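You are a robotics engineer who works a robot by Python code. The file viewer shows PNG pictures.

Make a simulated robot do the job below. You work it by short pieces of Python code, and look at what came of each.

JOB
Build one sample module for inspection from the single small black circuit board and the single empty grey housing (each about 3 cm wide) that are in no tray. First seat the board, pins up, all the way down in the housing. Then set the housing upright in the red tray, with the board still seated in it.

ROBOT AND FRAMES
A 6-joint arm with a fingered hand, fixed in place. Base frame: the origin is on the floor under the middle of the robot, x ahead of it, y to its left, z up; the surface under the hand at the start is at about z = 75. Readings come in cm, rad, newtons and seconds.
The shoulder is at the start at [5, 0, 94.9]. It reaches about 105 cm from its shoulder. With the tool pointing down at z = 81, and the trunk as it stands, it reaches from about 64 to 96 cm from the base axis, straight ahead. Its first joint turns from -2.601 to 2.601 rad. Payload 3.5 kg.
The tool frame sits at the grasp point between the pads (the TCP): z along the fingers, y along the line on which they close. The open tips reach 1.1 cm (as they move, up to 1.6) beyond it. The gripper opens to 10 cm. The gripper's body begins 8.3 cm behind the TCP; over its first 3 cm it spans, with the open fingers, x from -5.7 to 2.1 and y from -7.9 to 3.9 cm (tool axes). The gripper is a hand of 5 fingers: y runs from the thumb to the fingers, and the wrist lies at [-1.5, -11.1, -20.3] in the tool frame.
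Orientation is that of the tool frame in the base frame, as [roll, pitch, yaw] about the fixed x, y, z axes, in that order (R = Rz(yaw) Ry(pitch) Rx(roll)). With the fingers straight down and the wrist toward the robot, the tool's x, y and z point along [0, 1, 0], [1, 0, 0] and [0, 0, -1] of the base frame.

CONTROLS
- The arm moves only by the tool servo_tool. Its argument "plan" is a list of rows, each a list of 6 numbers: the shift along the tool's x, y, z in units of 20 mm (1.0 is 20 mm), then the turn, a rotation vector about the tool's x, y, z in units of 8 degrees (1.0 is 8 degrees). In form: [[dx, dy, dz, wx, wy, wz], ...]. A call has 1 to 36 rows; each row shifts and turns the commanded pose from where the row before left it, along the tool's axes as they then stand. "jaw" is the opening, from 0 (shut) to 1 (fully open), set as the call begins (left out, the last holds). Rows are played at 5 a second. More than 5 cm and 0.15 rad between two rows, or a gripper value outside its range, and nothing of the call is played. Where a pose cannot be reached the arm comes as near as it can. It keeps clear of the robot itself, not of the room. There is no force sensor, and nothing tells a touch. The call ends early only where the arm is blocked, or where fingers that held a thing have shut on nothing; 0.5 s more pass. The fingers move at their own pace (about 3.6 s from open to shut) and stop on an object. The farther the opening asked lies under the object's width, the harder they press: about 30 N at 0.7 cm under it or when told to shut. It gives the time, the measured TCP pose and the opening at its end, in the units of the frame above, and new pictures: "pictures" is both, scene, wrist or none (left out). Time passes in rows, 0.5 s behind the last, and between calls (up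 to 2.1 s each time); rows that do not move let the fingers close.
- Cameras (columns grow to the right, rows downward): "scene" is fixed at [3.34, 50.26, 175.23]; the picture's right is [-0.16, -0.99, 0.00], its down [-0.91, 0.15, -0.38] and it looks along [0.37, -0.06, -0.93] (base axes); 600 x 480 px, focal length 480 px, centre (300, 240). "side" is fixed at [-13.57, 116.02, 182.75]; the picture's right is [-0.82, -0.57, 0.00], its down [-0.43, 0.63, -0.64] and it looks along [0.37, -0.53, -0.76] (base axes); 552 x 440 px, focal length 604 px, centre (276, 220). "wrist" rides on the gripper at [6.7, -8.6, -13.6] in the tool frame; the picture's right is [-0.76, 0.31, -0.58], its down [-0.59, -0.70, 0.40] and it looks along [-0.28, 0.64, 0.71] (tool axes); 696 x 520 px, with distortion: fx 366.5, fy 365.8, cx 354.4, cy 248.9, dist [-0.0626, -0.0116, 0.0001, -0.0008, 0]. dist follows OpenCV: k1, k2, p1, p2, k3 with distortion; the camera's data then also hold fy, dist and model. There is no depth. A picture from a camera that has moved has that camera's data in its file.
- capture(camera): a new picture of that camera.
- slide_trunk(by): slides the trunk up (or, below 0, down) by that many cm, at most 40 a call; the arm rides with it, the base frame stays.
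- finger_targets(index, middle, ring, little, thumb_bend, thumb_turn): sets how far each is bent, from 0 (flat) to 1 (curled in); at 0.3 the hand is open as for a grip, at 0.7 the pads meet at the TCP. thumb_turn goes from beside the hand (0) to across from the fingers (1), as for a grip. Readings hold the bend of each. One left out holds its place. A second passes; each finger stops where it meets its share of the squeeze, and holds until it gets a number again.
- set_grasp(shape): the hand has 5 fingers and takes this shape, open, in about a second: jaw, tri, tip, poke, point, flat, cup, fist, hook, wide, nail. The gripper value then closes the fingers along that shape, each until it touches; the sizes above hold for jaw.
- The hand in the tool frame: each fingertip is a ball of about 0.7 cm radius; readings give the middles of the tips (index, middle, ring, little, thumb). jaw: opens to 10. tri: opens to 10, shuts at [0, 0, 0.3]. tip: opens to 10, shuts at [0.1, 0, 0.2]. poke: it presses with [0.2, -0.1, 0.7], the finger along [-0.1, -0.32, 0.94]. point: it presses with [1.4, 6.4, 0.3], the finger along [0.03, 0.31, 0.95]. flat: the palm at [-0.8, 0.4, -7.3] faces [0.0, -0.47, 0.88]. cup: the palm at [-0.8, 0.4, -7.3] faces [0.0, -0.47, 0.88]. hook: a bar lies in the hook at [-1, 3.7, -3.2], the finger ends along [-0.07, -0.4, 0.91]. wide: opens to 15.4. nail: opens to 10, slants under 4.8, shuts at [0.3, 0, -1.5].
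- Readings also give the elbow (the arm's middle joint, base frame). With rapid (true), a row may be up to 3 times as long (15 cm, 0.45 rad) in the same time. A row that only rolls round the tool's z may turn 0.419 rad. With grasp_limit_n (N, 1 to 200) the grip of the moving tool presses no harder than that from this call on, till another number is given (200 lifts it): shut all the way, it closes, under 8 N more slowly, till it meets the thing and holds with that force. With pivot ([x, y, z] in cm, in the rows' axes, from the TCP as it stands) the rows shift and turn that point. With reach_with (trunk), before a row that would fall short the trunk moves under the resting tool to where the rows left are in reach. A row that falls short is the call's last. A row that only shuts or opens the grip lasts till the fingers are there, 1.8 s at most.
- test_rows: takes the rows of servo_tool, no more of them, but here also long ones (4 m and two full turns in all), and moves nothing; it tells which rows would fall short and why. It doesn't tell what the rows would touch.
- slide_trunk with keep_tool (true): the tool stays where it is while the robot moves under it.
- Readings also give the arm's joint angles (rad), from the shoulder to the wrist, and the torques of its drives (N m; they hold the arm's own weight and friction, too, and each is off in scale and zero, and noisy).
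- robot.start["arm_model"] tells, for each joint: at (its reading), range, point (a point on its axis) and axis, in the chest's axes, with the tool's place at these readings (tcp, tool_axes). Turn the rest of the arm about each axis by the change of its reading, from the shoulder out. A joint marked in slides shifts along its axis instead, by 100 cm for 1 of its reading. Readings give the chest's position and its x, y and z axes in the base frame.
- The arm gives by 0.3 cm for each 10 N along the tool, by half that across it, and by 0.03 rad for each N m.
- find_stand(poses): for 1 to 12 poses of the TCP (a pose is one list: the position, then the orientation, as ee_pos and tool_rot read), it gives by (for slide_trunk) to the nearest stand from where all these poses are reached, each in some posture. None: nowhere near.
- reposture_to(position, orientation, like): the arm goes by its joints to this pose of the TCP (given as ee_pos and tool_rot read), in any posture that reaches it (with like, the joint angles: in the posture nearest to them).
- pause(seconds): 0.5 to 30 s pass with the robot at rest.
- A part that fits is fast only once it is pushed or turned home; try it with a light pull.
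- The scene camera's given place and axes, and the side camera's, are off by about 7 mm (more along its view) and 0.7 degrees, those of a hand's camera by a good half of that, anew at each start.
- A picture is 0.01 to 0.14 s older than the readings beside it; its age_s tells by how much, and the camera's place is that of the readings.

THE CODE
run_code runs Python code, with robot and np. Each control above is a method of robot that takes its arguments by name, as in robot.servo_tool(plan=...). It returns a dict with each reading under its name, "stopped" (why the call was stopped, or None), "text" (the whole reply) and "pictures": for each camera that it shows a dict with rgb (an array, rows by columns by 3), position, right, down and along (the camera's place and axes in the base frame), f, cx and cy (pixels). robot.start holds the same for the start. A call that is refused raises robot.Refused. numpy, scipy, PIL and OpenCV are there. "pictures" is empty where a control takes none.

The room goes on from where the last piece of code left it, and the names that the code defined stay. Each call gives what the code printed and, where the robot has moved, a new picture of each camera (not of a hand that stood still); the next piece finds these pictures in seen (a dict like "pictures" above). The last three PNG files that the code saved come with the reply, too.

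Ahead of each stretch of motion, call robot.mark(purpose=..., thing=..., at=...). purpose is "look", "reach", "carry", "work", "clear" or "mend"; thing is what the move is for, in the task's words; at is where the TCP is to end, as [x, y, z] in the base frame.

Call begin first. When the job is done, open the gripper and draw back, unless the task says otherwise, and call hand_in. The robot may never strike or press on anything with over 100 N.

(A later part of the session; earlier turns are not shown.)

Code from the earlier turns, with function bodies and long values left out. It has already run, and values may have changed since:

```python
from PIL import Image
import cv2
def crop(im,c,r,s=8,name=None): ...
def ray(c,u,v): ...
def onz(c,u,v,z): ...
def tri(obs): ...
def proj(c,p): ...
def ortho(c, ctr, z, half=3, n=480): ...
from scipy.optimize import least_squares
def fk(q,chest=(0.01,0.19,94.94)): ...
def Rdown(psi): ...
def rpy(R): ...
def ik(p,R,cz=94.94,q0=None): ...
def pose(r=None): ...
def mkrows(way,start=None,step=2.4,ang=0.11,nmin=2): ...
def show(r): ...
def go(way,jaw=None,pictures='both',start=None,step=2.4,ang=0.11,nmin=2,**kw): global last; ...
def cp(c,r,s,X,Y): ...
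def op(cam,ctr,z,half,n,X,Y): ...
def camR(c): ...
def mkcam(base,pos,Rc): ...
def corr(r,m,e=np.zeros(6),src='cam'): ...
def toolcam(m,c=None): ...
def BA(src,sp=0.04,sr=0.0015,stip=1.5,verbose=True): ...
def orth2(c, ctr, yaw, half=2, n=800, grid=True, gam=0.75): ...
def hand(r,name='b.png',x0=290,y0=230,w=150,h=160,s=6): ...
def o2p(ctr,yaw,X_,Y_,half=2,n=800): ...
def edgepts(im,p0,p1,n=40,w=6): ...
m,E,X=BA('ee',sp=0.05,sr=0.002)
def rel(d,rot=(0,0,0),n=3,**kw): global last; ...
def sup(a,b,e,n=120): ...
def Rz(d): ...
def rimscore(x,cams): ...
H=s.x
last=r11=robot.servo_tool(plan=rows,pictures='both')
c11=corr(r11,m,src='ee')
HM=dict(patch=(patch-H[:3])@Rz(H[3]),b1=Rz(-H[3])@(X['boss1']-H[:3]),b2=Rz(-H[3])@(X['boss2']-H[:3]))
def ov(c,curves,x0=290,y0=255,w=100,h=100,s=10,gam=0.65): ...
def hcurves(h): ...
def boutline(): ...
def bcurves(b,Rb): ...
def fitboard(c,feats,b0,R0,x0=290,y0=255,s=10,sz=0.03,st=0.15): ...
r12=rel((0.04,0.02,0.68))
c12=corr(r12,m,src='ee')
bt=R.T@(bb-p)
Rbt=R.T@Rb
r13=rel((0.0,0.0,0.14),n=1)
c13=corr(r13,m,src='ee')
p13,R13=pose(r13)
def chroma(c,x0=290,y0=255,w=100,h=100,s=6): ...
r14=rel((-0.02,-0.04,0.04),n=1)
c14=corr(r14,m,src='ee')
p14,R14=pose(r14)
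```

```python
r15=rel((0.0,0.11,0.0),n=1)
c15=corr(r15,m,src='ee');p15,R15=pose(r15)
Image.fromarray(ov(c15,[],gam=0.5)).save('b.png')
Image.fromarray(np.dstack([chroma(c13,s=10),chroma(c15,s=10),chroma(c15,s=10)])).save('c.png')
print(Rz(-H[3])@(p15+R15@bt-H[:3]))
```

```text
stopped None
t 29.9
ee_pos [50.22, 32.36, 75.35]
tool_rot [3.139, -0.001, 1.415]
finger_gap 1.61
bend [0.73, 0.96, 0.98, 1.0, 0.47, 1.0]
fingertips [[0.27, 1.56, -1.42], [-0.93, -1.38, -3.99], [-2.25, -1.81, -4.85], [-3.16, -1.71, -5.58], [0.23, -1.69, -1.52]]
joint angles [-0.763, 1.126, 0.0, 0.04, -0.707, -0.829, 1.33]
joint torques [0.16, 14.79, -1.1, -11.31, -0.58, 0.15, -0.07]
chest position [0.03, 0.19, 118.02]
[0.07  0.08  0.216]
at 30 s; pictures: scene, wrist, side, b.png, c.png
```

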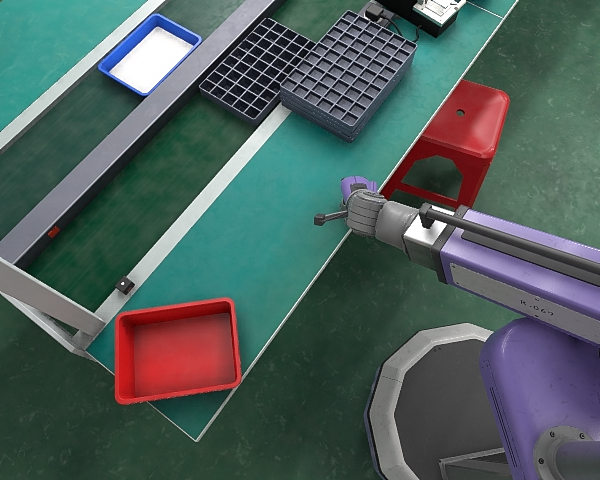

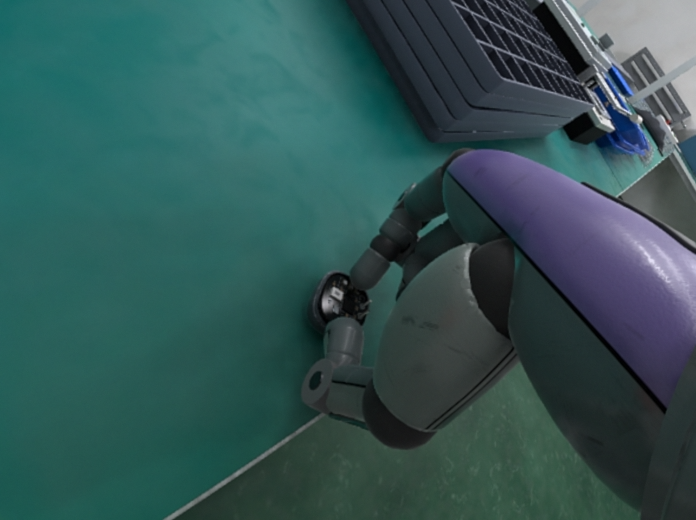

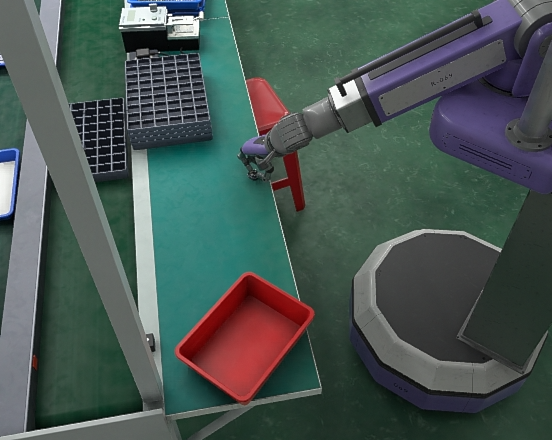

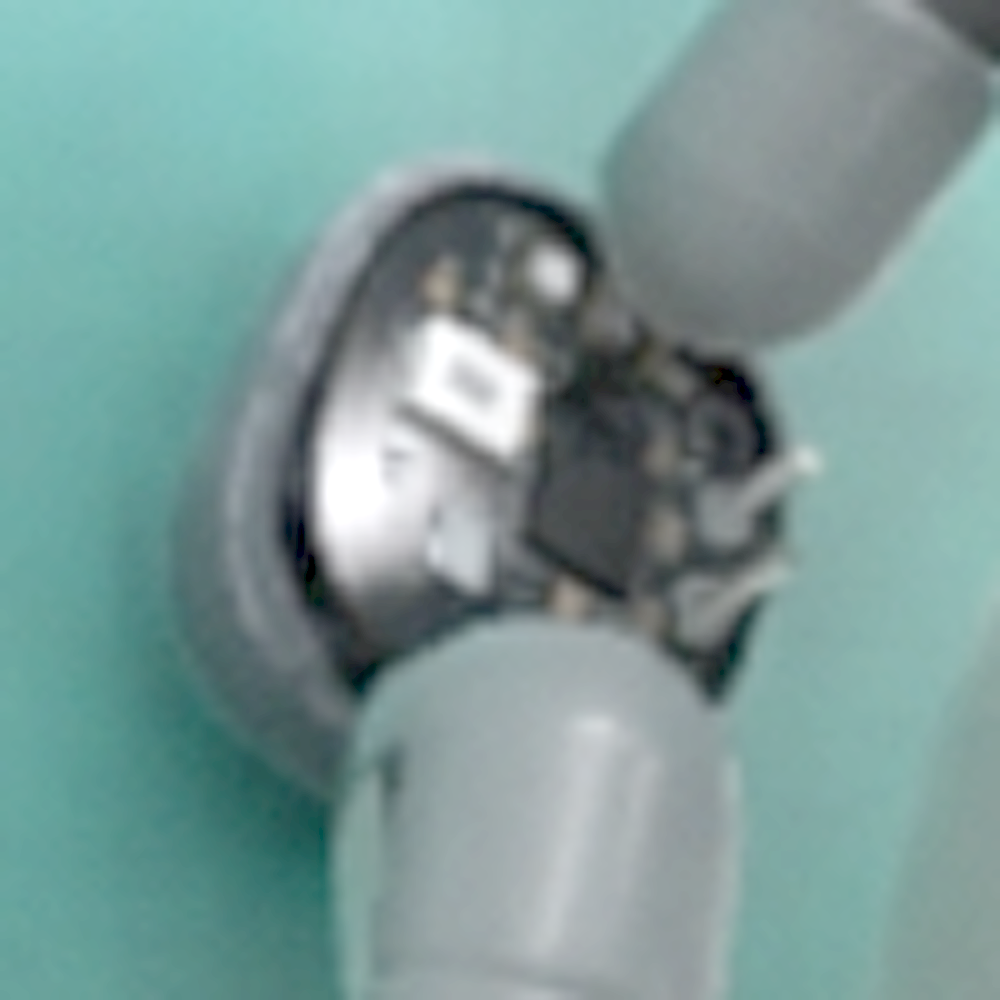

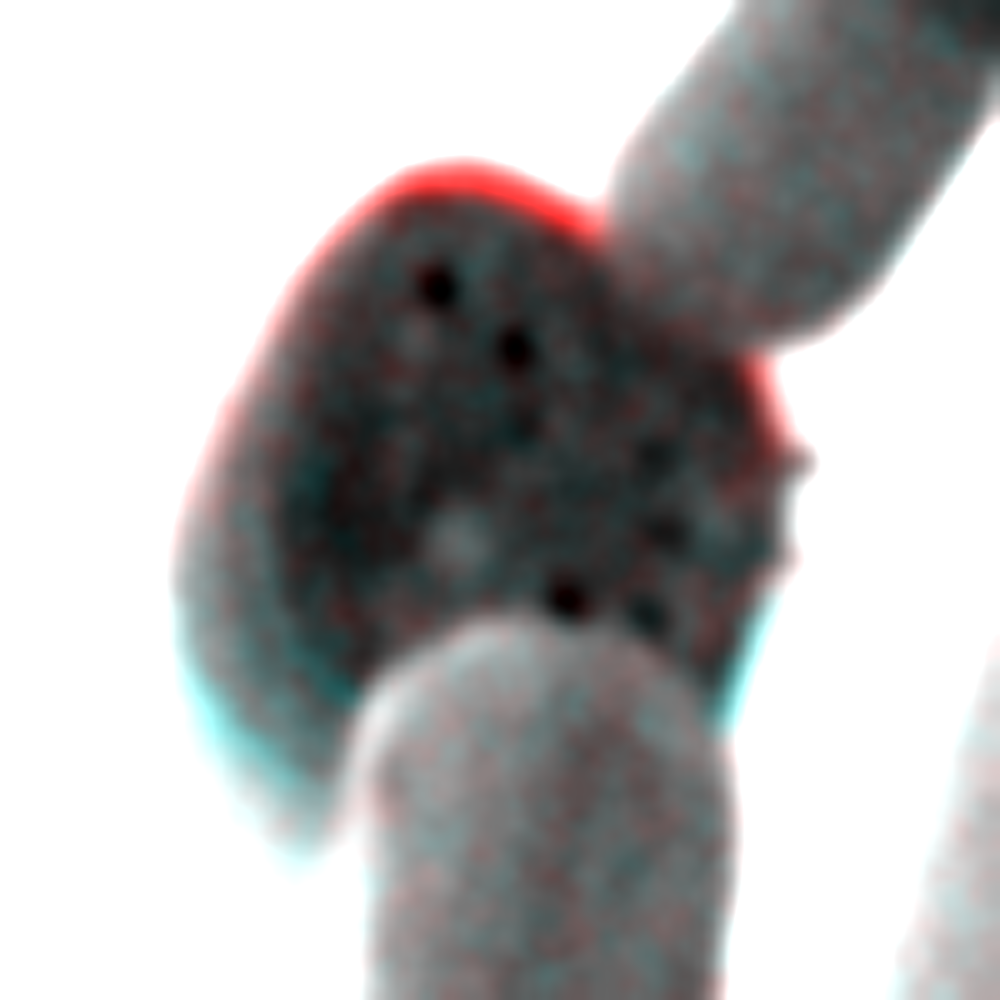

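```python
cap=robot.capture(camera='wrist');print(cap['text'])
c15b=dict(c15);c15b['rgb']=cap['pictures']['wrist']['rgb']
def bg(c,ref):
    g=c['rgb'][...,0].astype(float);vs=[]
    for u in (180,220,260,295):
        v0=int(512-(u-170)*88/130);col=g[v0-14:v0+12,u-2:u+3].mean(1);w_=np.clip(col-col.max()*0.7,0,None);vs.append(v0-14+(w_*np.arange(len(col))).sum()/w_.sum())
    out=[]
    for (x0,y0,x1,y1) in [(395,60,500,145),(340,0,430,60),(500,0,680,120)]:
        a=cv2.cvtColor(ref['rgb'][y0:y1,x0:x1],cv2.COLOR_RGB2GRAY).astype(np.float32);b_=cv2.cvtColor(c['rgb'][y0:y1,x0:x1],cv2.COLOR_RGB2GRAY).astype(np.float32)
        out+=list(cv2.findTransformECC(a,b_,np.eye(2,3,dtype=np.float32),cv2.MOTION_TRANSLATION)[1][:,2])
    return np.array(vs),np.array(out)
for c in (c11,c12,c13,c14,c15,c15b): print(*bg(c,c13),c['age_s'])
Image.fromarray(ov(c15b,[],gam=0.5)).save('b.png')
Image.fromarray(np.dstack([chroma(c14,s=10),chroma(c15b,s=10),chroma(c15b,s=10)])).save('c.png')
```

```text
taken
[501.778 475.527 448.949 425.569] [-10.375   5.191  -1.734  17.156  -4.756   2.771] 0.031
[508.647 482.472 455.518 431.34 ] [-2.173  0.349 -0.811  2.092 -0.766  0.365] 0.03
[511.837 485.458 458.176 434.175] [ 0.  0.  0. -0. -0.  0.] 0.028
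[509.214 483.033 456.078 432.231] [ 0.578 -1.12   0.487 -1.094  0.054 -0.618] 0.027
[510.824 484.276 457.17  433.176] [ 0.17  -0.621  0.247 -0.363  0.074 -0.456] 0.027
[510.896 484.457 457.396 433.172] [ 0.172 -0.594  0.222 -0.34   0.147 -0.467] 0.027
at 30 s; pictures: b.png, c.png
```

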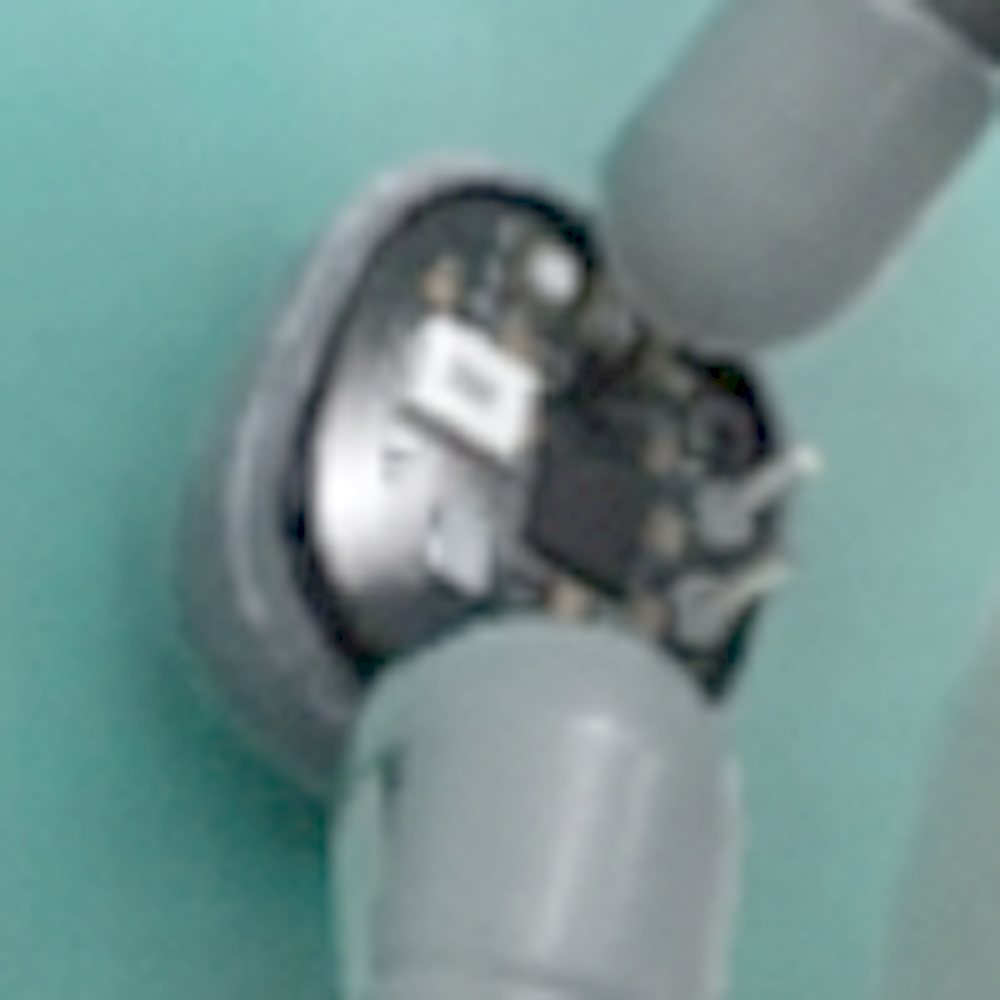

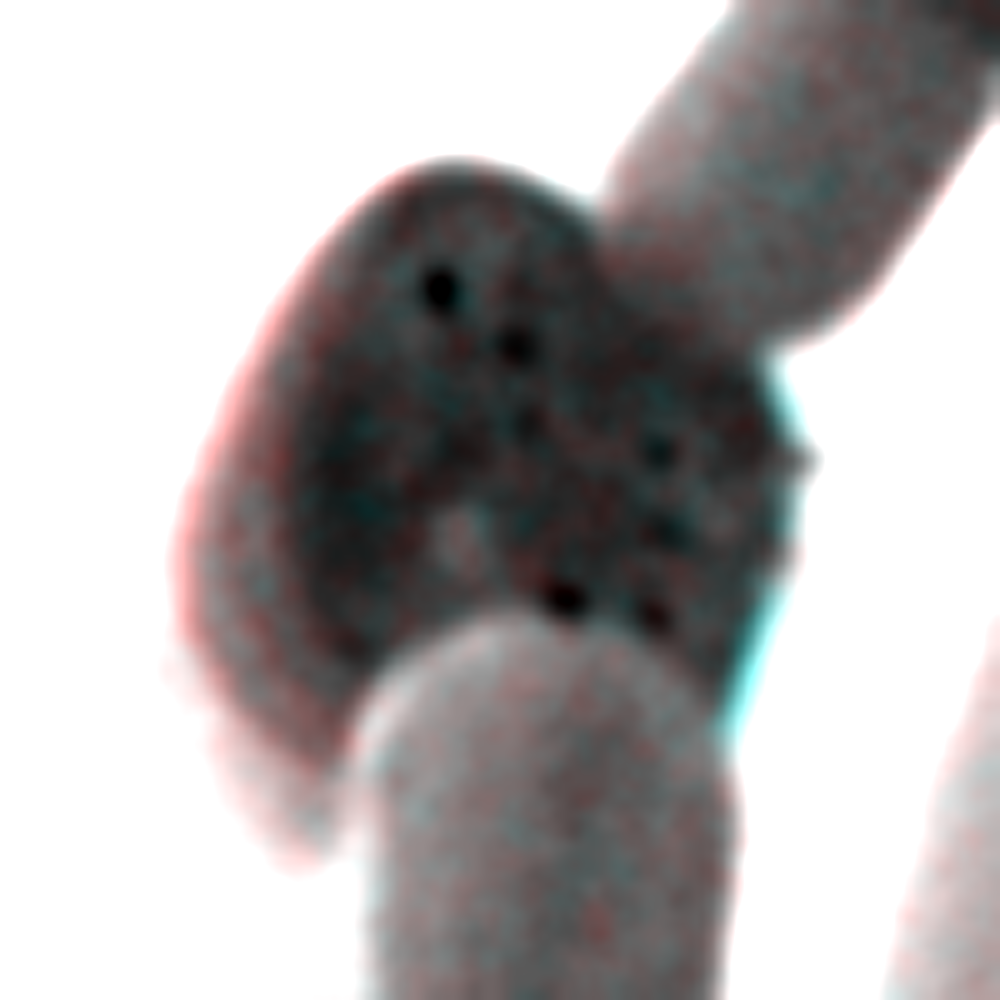

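```python
last=r16=robot.servo_tool(plan=[[0,0,-0.065,0,0,0],[0,0,0,0,0,0],[0.015,0.045,0,0,0,0]],pictures='both');show(r16)
c16=corr(r16,m,src='ee');p16,R16=pose(r16)
Image.fromarray(ov(c16,[],gam=0.5)).save('b.png')
Image.fromarray(np.dstack([chroma(c13,s=10),chroma(c16,s=10),chroma(c16,s=10)])).save('c.png')
Image.fromarray(np.dstack([chroma(c12,s=10),chroma(c16,s=10),chroma(c16,s=10)])).save('a.png')
print(Rz(-H[3])@(p16+R16@bt-H[:3]),bg(c16,c13))
```

```text
stopped None
t 30.7
ee_pos [50.26, 32.27, 75.5]
tool_rot [3.139, -0.001, 1.415]
finger_gap 1.61
bend [0.73, 0.96, 0.98, 1.0, 0.47, 1.0]
fingertips [[0.27, 1.56, -1.42], [-0.93, -1.38, -3.99], [-2.25, -1.81, -4.85], [-3.16, -1.71, -5.58], [0.23, -1.69, -1.52]]
joint angles [-0.761, 1.129, 0.0, 0.04, -0.705, -0.829, 1.326]
joint torques [-0.16, 13.99, -1.14, -11.66, -0.68, 0.12, 0.02]
chest position [0.03, 0.19, 118.02]
[ 0.121 -0.005  0.366] (array([511.627, 485.426, 458.037, 434.045]), array([-1.933,  0.68 , -0.889,  2.119, -0.421,  0.5  ], dtype=float32))
at 31 s; pictures: scene, wrist, side, b.png, c.png, a.png
```

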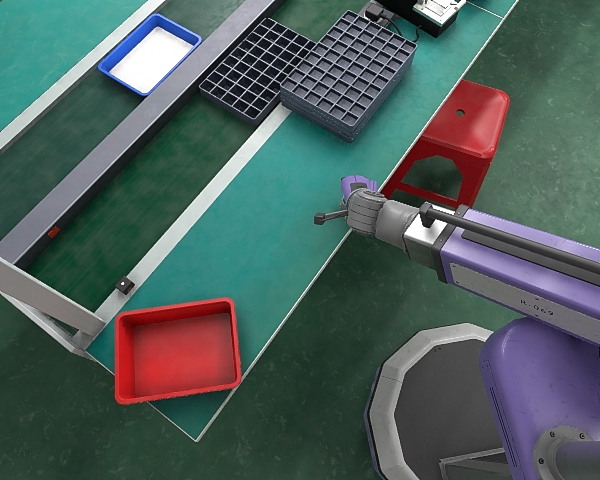

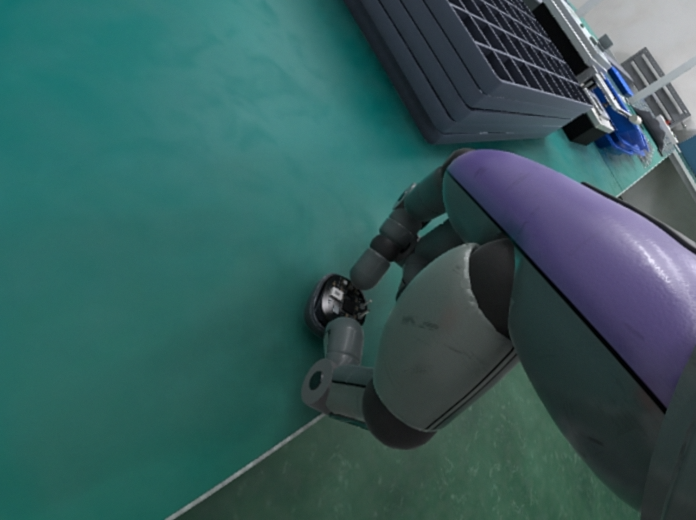

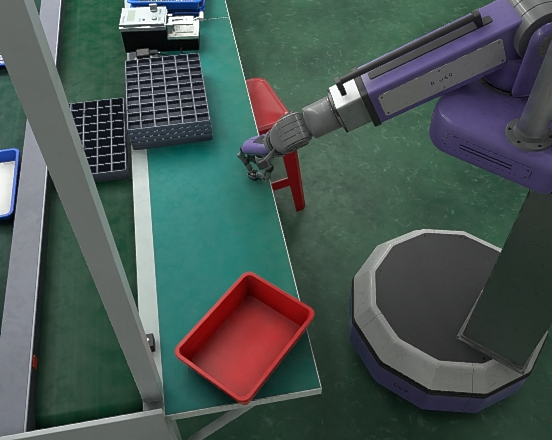

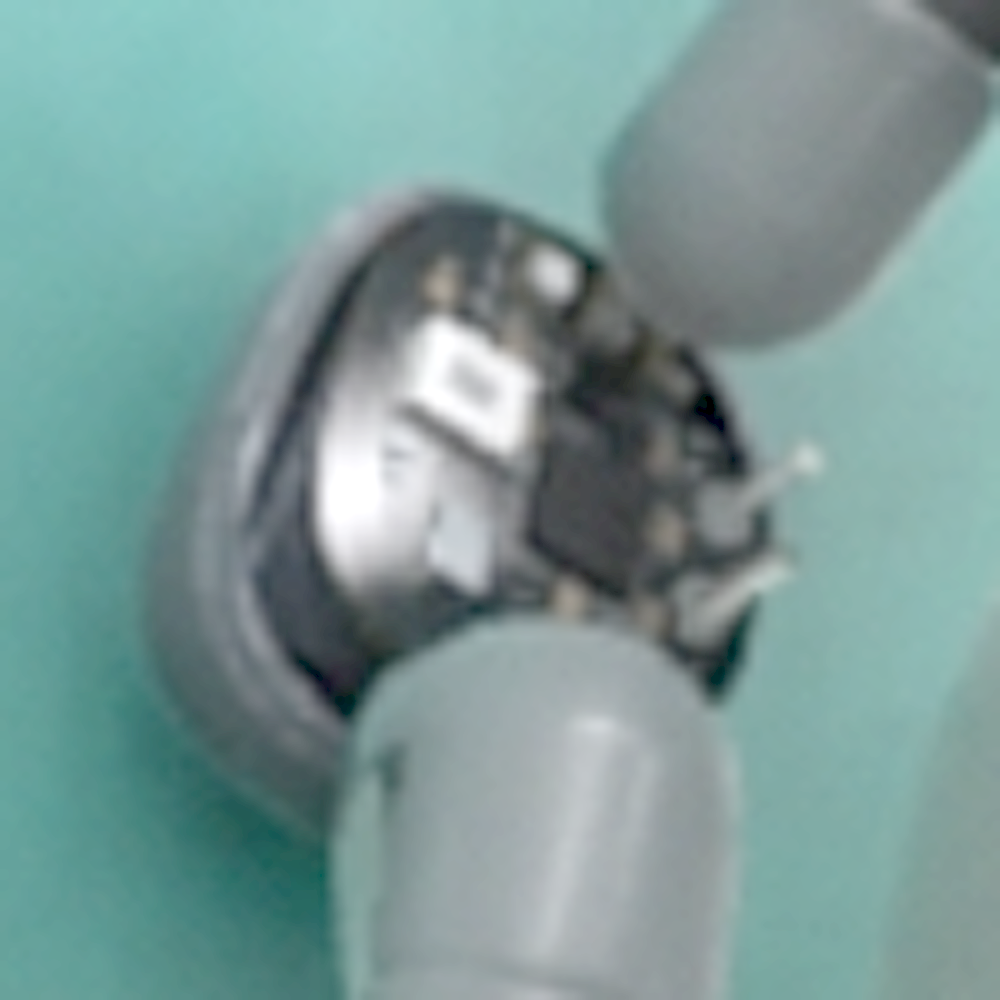

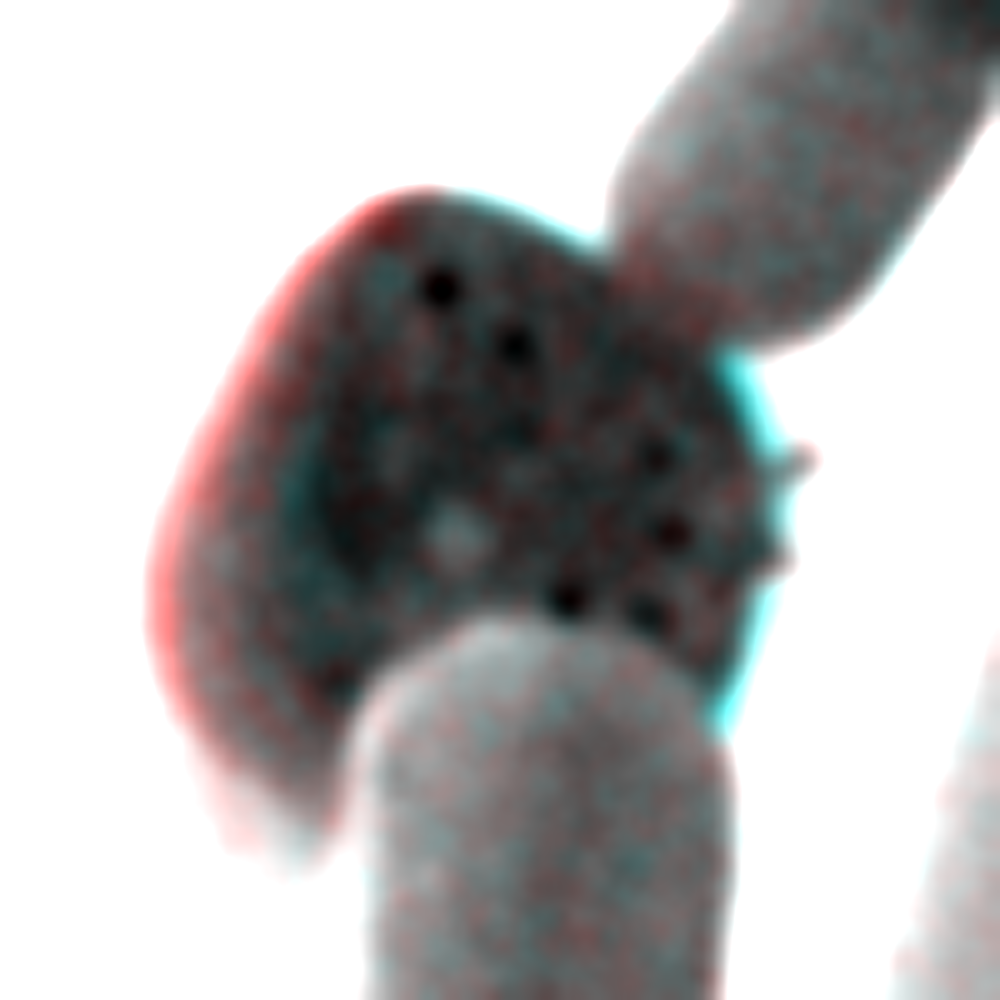

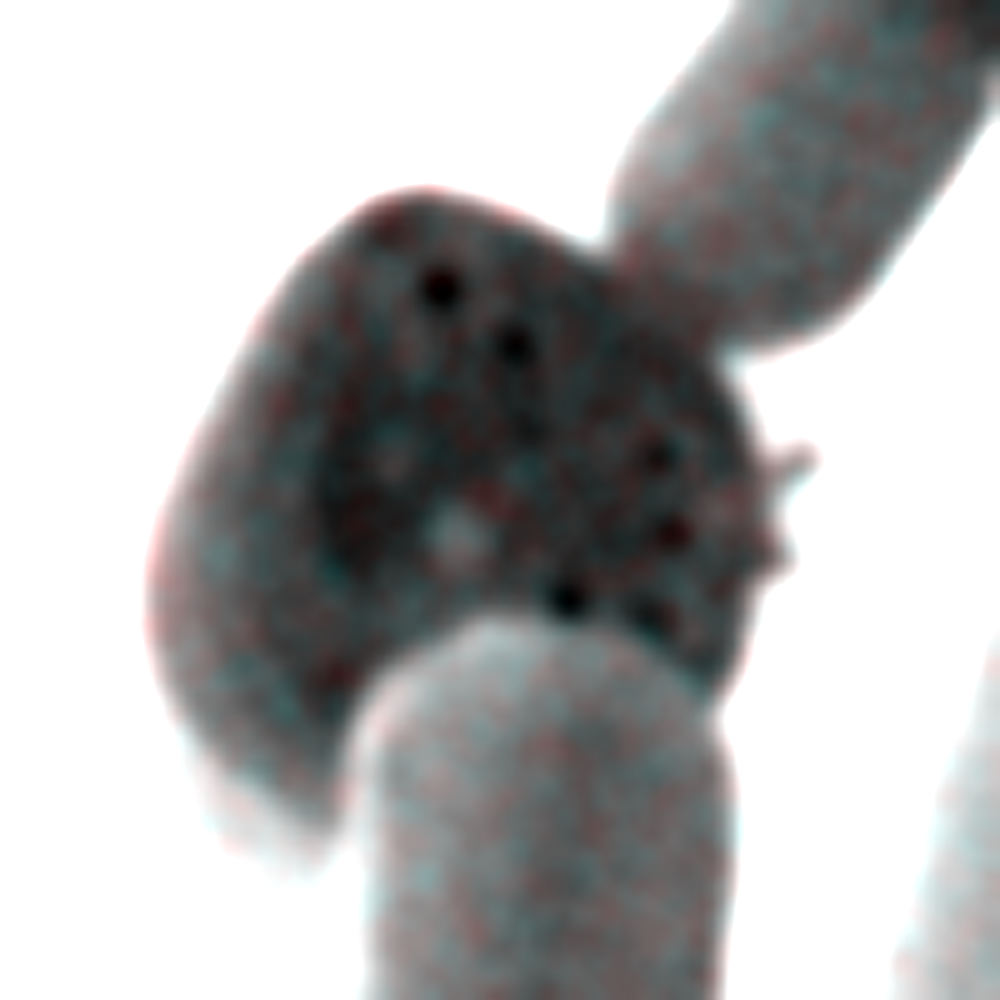

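```python
last=r17=robot.servo_tool(plan=[[0]*6],jaw=0.40,pictures='both');show(r17)
c17=corr(r17,m,src='ee')
Image.fromarray(ov(c17,[],gam=0.55)).save('b.png')
Image.fromarray(ov(c17,hcurves(H)+bcurves(np.array([H[0],H[1],75.52]),Rz(H[3])))).save('a.png')
```

```text
stopped None
t 32.3
ee_pos [50.39, 32.29, 75.46]
tool_rot [3.139, -0.001, 1.416]
finger_gap 3.99
bend [0.65, 0.92, 0.94, 0.96, 0.44, 1.0]
fingertips [[0.17, 2.71, -1.4], [-0.9, -1.17, -3.28], [-2.33, -1.61, -4.13], [-3.28, -1.48, -4.9], [0.15, -2.77, -1.36]]
joint angles [-0.759, 1.129, 0.0, 0.04, -0.703, -0.829, 1.323]
joint torques [-0.12, 14.2, -1.06, -11.45, -0.64, 0.08, -0.02]
chest position [0.03, 0.19, 118.02]
at 32 s; pictures: scene, wrist, side, b.png, a.png
```

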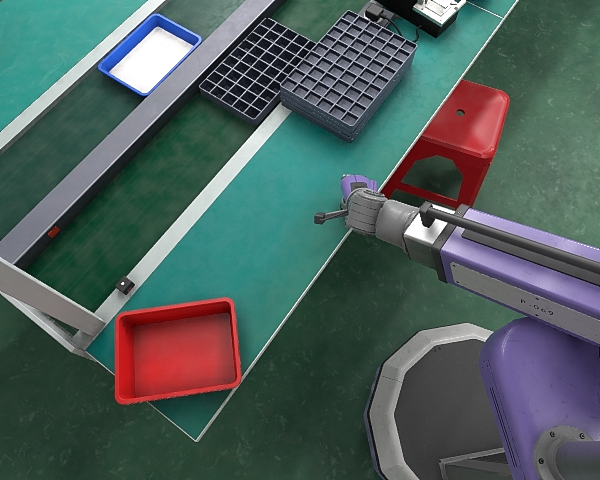

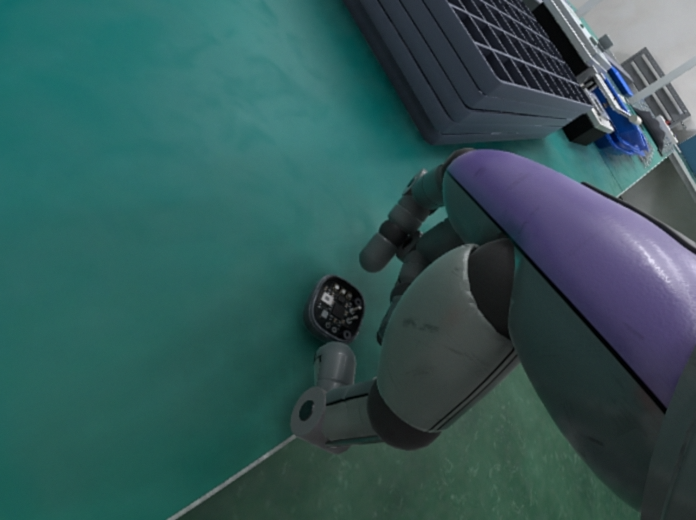

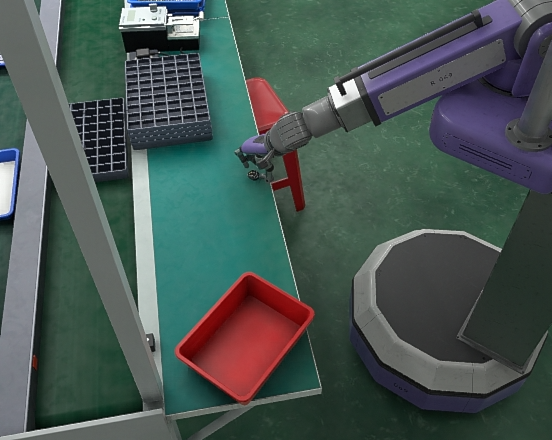

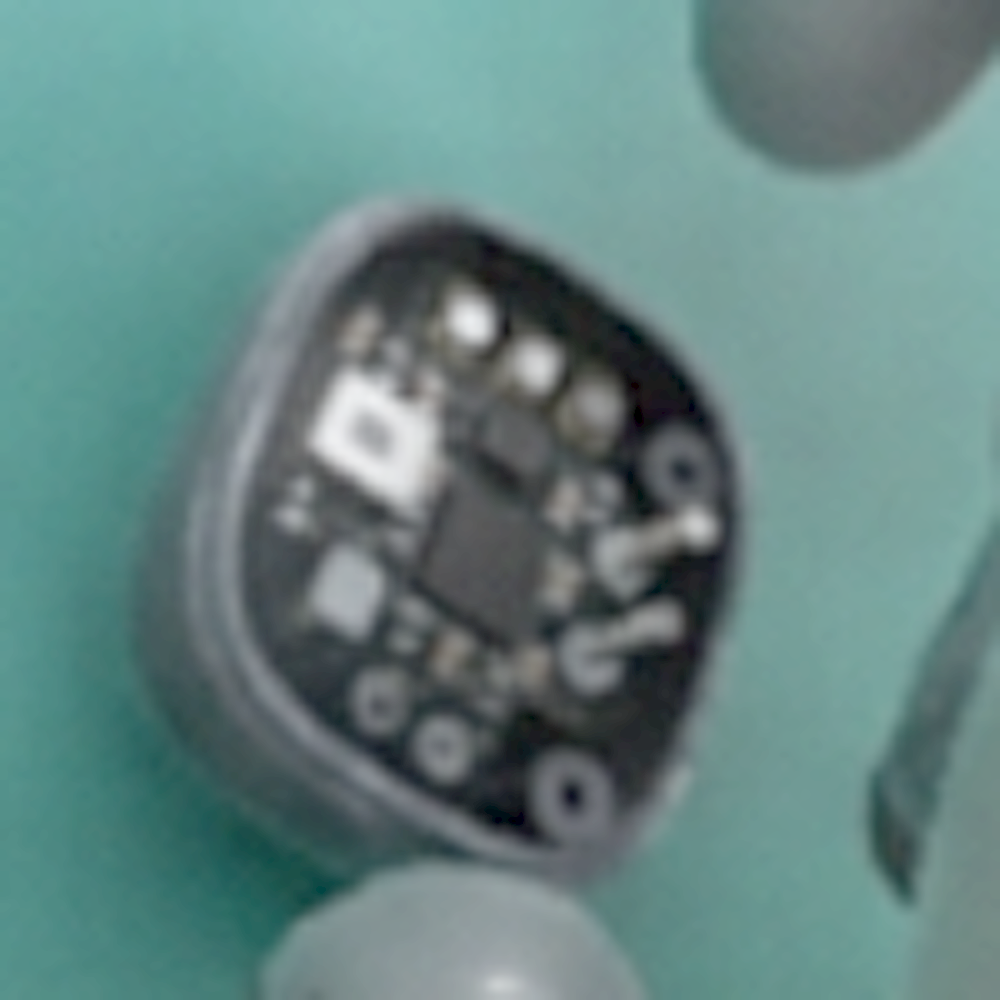

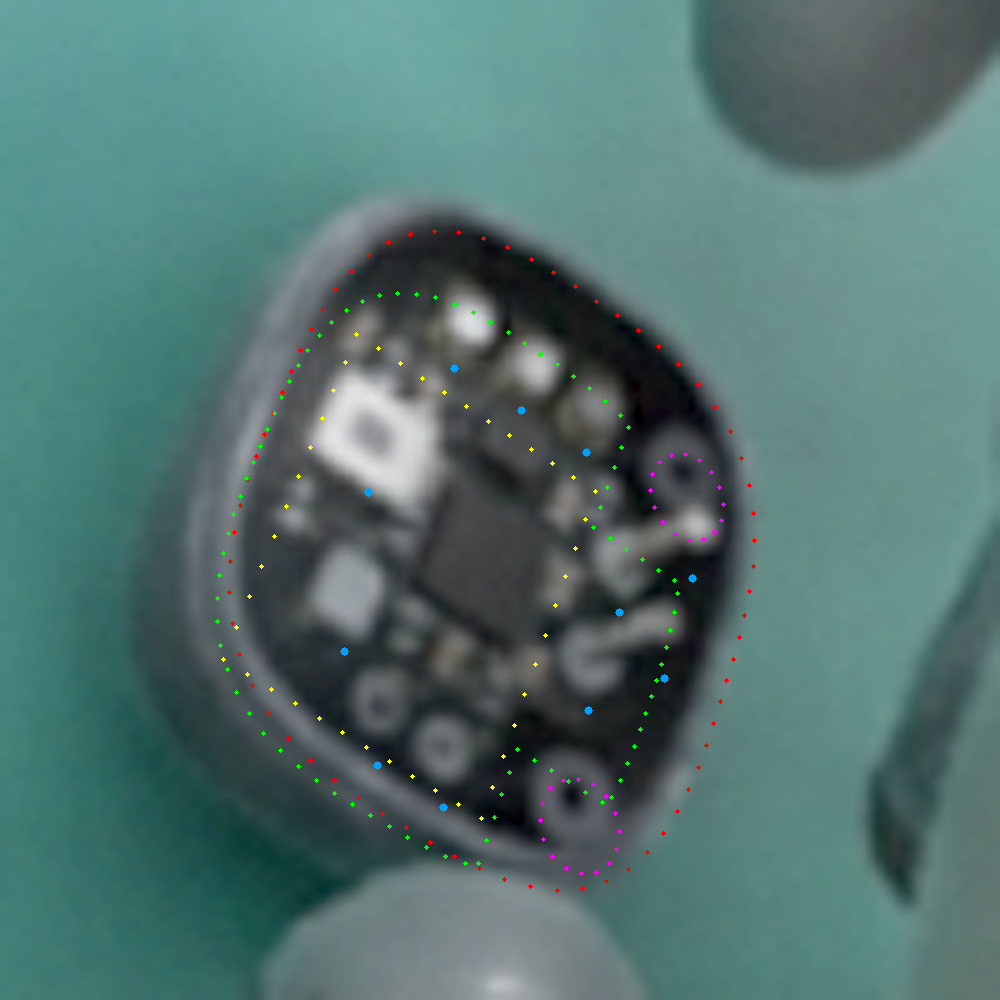

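```python
def fithous(c,b1,b2,rimpts=(),x0=290,y0=255,s=10,h0=None):
    h0=H[:4].copy() if h0 is None else np.array(h0[:4],float)
    U=lambda q:np.array((x0+(q[0]+.5)/s-.5,y0+(q[1]+.5)/s-.5))
    def f(x):
        h=h0+np.array([x[0],x[1],0,x[2]]);T=lambda P_:P_@Rz(h[3]).T+h[:3]
        r=list((proj(c,T(np.array([HM['b1'],HM['b2']])))-np.array([U(b1),U(b2)])).ravel())
        rr=proj(c,T(sup(H[4],H[5],H[6],1500)))
        return np.r_[r,[np.min(np.linalg.norm(rr-U(q),axis=1))*0.6 for q in rimpts]]
    o=least_squares(f,np.zeros(3),diff_step=None,x_scale=[.05,.05,1]);h=h0+np.array([o.x[0],o.x[1],0,o.x[2]]);print('housing',h,o.fun);return h
h17=fithous(c17,(680,469),(572,795),[(415,207),(600,272),(742,500),(705,720),(440,825),(300,722),(228,560),(280,365)])
F17=dict(box=(371,435),sm=(346,592),ring2=(380,701),ring1=(443,747),pb1=(621,556),pb2=(590,657),pin1=(697,525),pin2=(663,622),bp3=(464,318),bp2=(529,364),bp1=(592,410))
for z in (75.45,75.55,75.65,75.75):
    bb,Rb=fitboard(c17,F17,np.array([h17[0],h17[1],z]),Rz(h17[3]),sz=0.003);print(z,Rz(-h17[3])@(bb-h17[:3]))
Image.fromarray(np.hstack([orth2(c17,(h17[0],h17[1],z),h17[3],n=640) for z in (75.9,75.6)])).save('a.png')
p,R=pose(r17);print(R.T@(np.array([h17[0],h17[1],75.7])-p))
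```

```text
housing [50.488 32.672 75.9   -6.798] [0.118 0.035 0.228 0.068 0.139 0.41  0.381 0.355 0.284 0.087 0.21  0.208]
fit [50.668 32.619 75.45 ] [-1.204  0.101 -1.482] 2.8022273574651395
75.45 [ 0.185 -0.031 -0.45 ]
fit [50.612 32.673 75.55 ] [-1.072  0.555 -1.621] 3.2190645819124493
75.55 [ 0.122  0.016 -0.35 ]
fit [50.555 32.727 75.65 ] [-0.94   1.009 -1.76 ] 4.4573059785357625
75.65 [ 0.06   0.063 -0.25 ]
fit [50.499 32.781 75.75 ] [-0.808  1.463 -1.899] 6.547367030753295
75.75 [-0.003  0.11  -0.15 ]
[ 0.393  0.039 -0.24 ]
at 32 s; pictures: a.png
```

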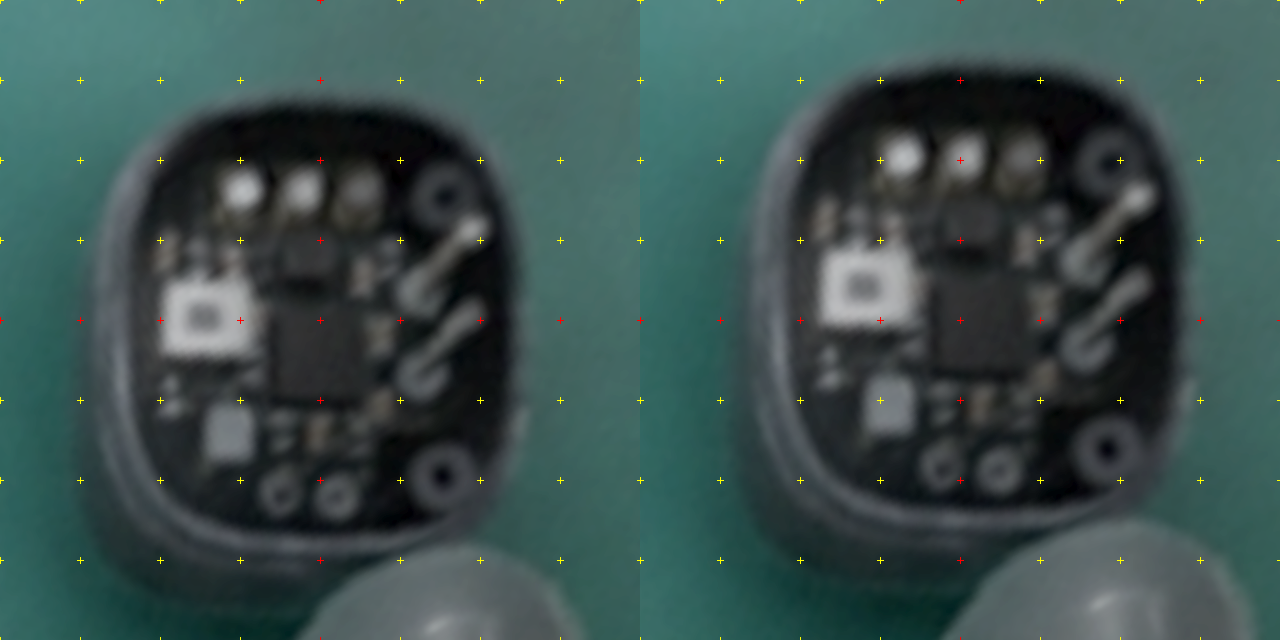

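```python
p,R=pose(r17)
tpz=p+R@np.array([0.22,-2.55,0.55])
robot.mark(purpose='work',thing='small black circuit board',at=[float(x) for x in tpz])
rows=[[0,0,-0.18,0,0,0],[0.03,-0.35,-0.04,0,0,0],[0.05,-0.55,0,0,0,0],[0.03,-0.375,0.04,0,0,0],[0,0,0.16,0,0,0]]
last=r18=robot.servo_tool(plan=rows,pictures='both');show(r18)
c18=corr(r18,m,src='ee');p,R=pose(r18)
ft=np.array(r18['fingertips'][0]);line=np.array([p+R@np.array([ft[0],ft[1],z]) for z in np.linspace(-1.4,-0.1,6)])
Image.fromarray(ov(c18,[(line,(255,0,0))],x0=310,y0=220,gam=0.55)).save('b.png')
print(R.T@(np.array([h17[0],h17[1],75.7])-p))
```

```text
stopped None
t 33.6
ee_pos [47.86, 32.86, 75.38]
tool_rot [3.139, -0.001, 1.415]
finger_gap 3.99
bend [0.65, 0.91, 0.94, 0.96, 0.44, 1.0]
fingertips [[0.17, 2.71, -1.4], [-0.84, -1.18, -3.12], [-2.33, -1.61, -4.13], [-3.28, -1.57, -5.02], [0.15, -2.77, -1.36]]
joint angles [-0.81, 1.117, 0.0, 0.028, -0.721, -0.85, 1.381]
joint torques [-0.16, 14.09, -1.02, -11.63, -0.56, 0.1, -0.08]
chest position [0.03, 0.2, 118.02]
[ 0.222  2.626 -0.313]
at 34 s; pictures: scene, wrist, side, b.png
```

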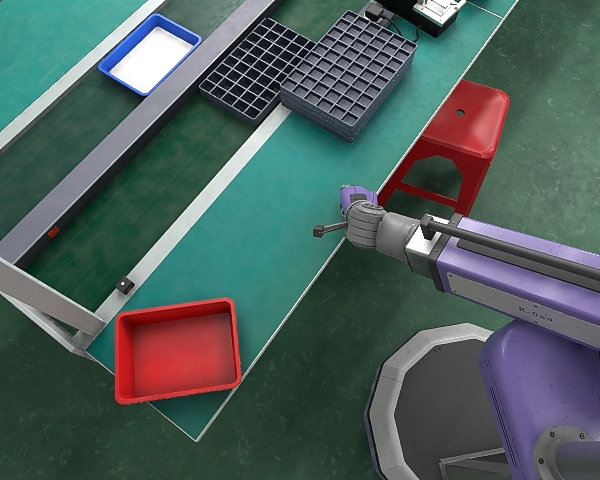

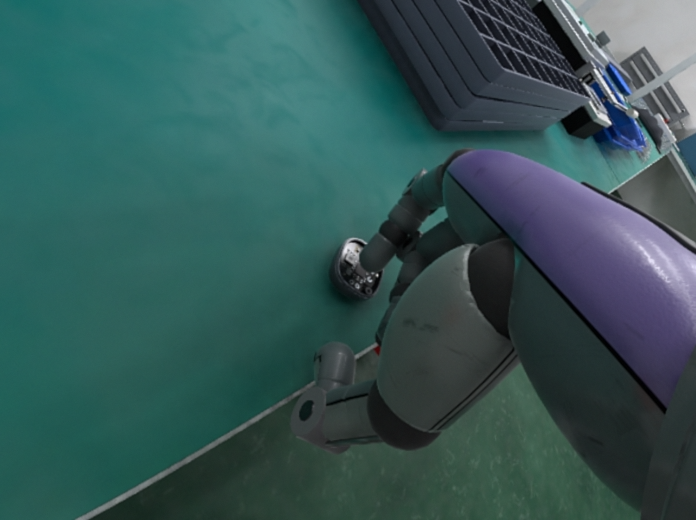

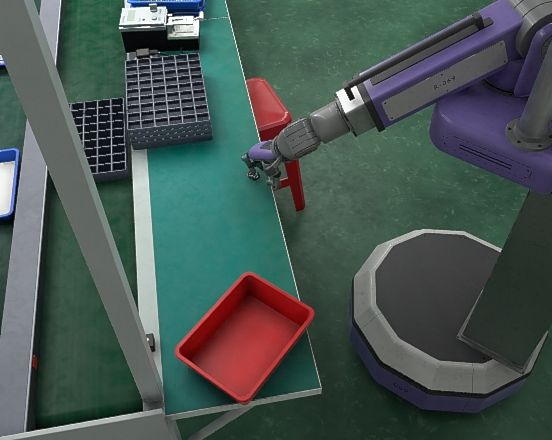

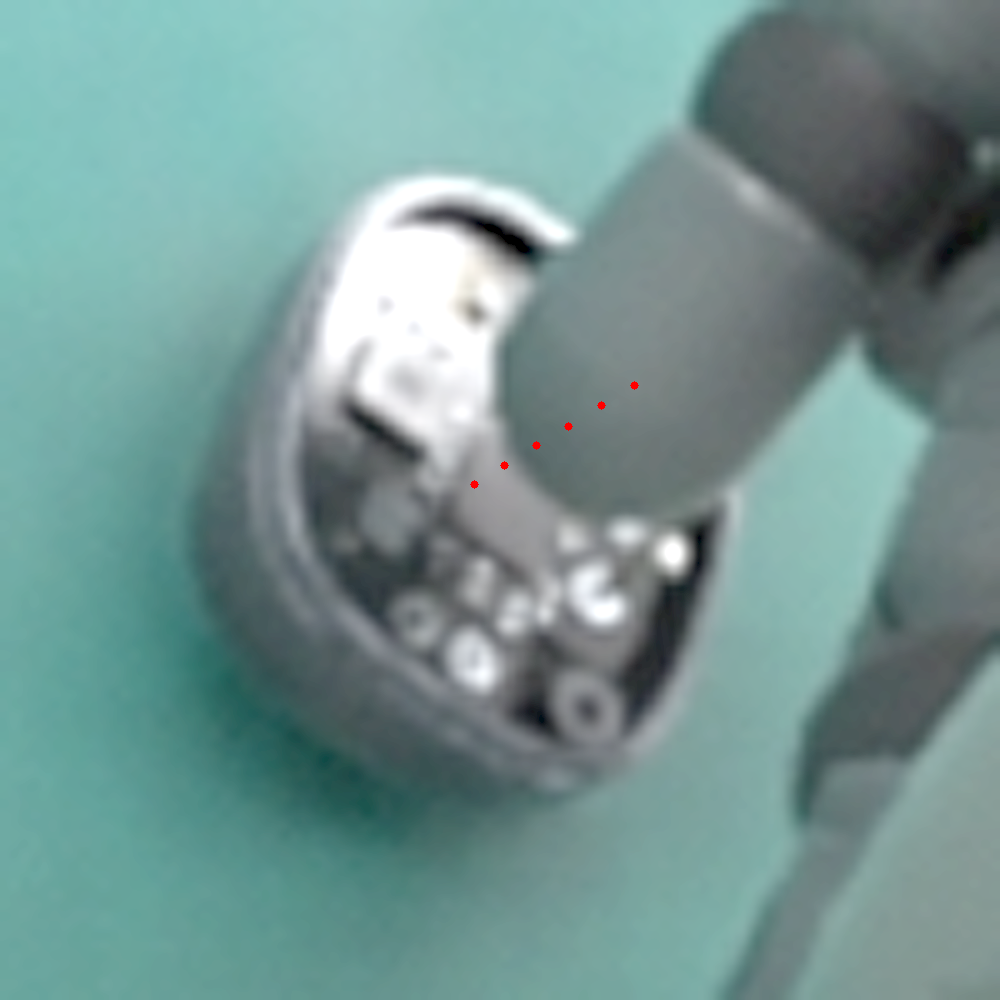

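```python
r19=rel((0.06,0,0.65),n=4)
c19=corr(r19,m,src='ee')
Image.fromarray(ov(c19,[],x0=310,y0=220,gam=0.55)).save('b.png')
```

```text
stopped None
t 34.7
ee_pos [47.93, 32.95, 75.01]
tool_rot [3.135, -0.004, 1.416]
finger_gap 4.05
bend [0.66, 0.91, 0.94, 0.96, 0.44, 1.0]
fingertips [[0.24, 2.73, -1.55], [-0.84, -1.18, -3.12], [-2.33, -1.61, -4.13], [-3.28, -1.57, -5.02], [0.15, -2.77, -1.36]]
joint angles [-0.81, 1.11, 0.0, 0.03, -0.73, -0.841, 1.391]
joint torques [-0.98, 8.98, -1.09, -9.38, 0.17, -0.2, -0.1]
chest position [-0.01, 0.16, 118.04]
at 35 s; pictures: scene, wrist, side, b.png
```

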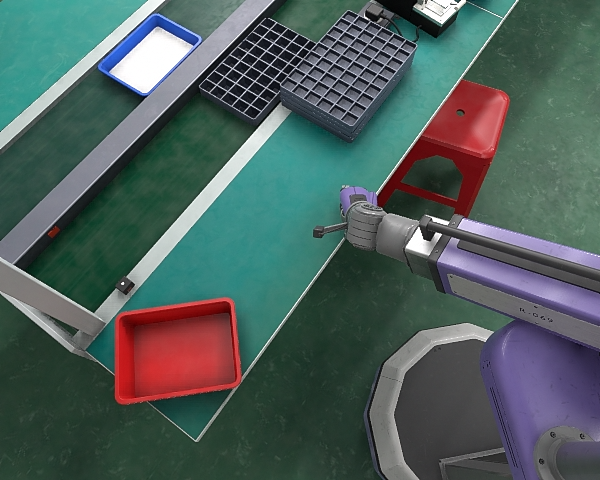

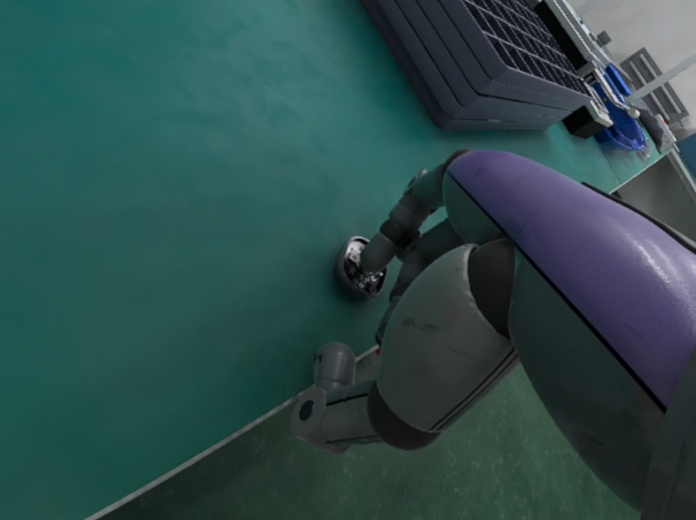

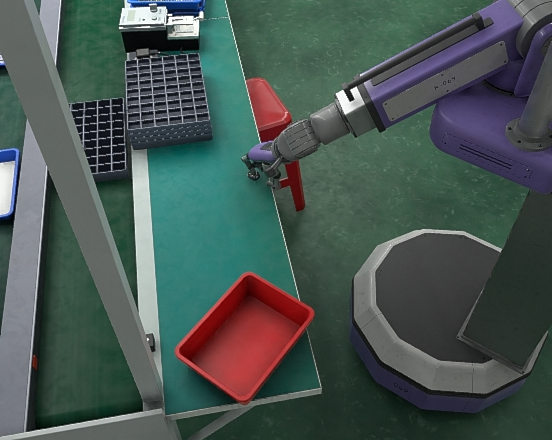

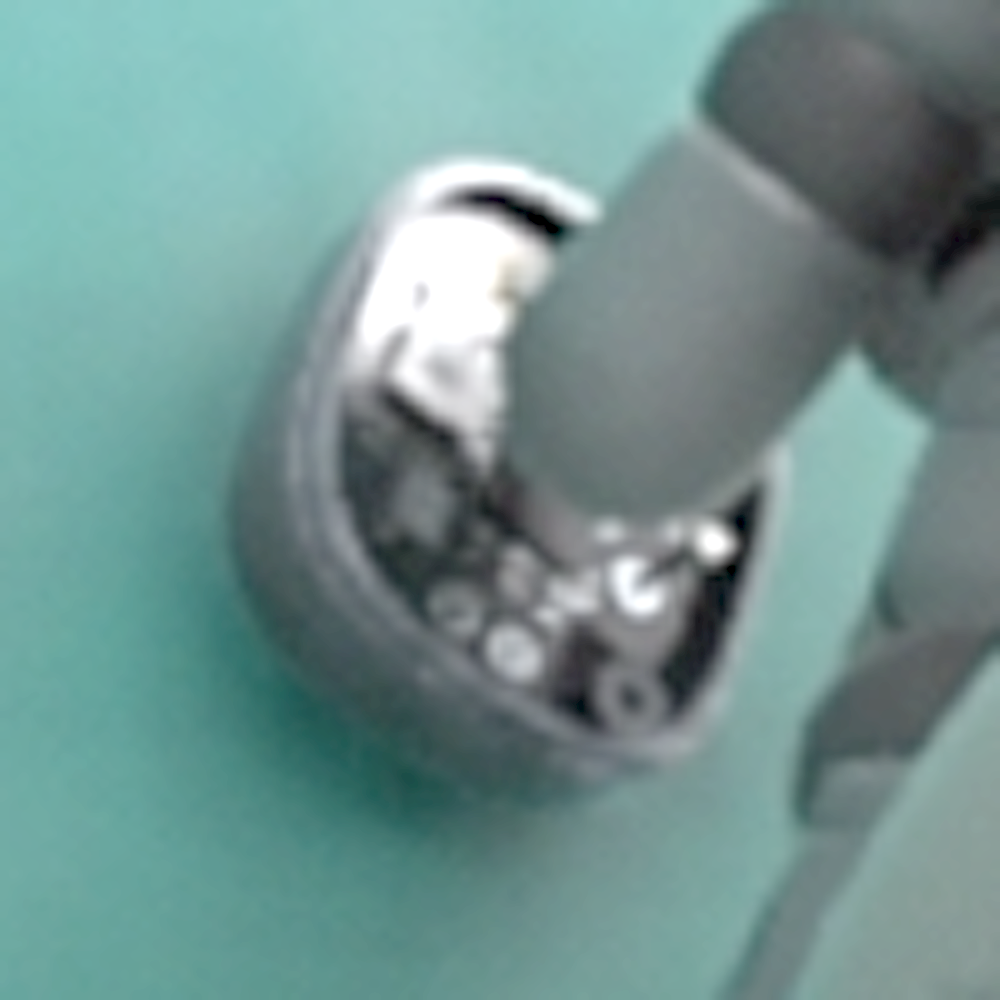

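```python
r20=rel((0.0,0,0.36),n=3)
c20=corr(r20,m,src='ee')
Image.fromarray(ov(c20,[],x0=310,y0=220,gam=0.55)).save('b.png')
```

```text
stopped None
t 35.5
ee_pos [47.87, 32.96, 74.96]
tool_rot [3.126, -0.005, 1.418]
finger_gap 4.15
bend [0.66, 0.91, 0.94, 0.96, 0.44, 1.0]
fingertips [[0.24, 2.73, -1.55], [-0.84, -1.18, -3.12], [-2.33, -1.61, -4.13], [-3.28, -1.57, -5.02], [0.15, -2.77, -1.36]]
joint angles [-0.812, 1.105, 0.0, 0.03, -0.742, -0.838, 1.403]
joint torques [-1.16, 4.97, -1.12, -6.55, 0.86, -0.38, -0.18]
chest position [0.08, 0.16, 118.09]
at 36 s; pictures: scene, wrist, side, b.png
```

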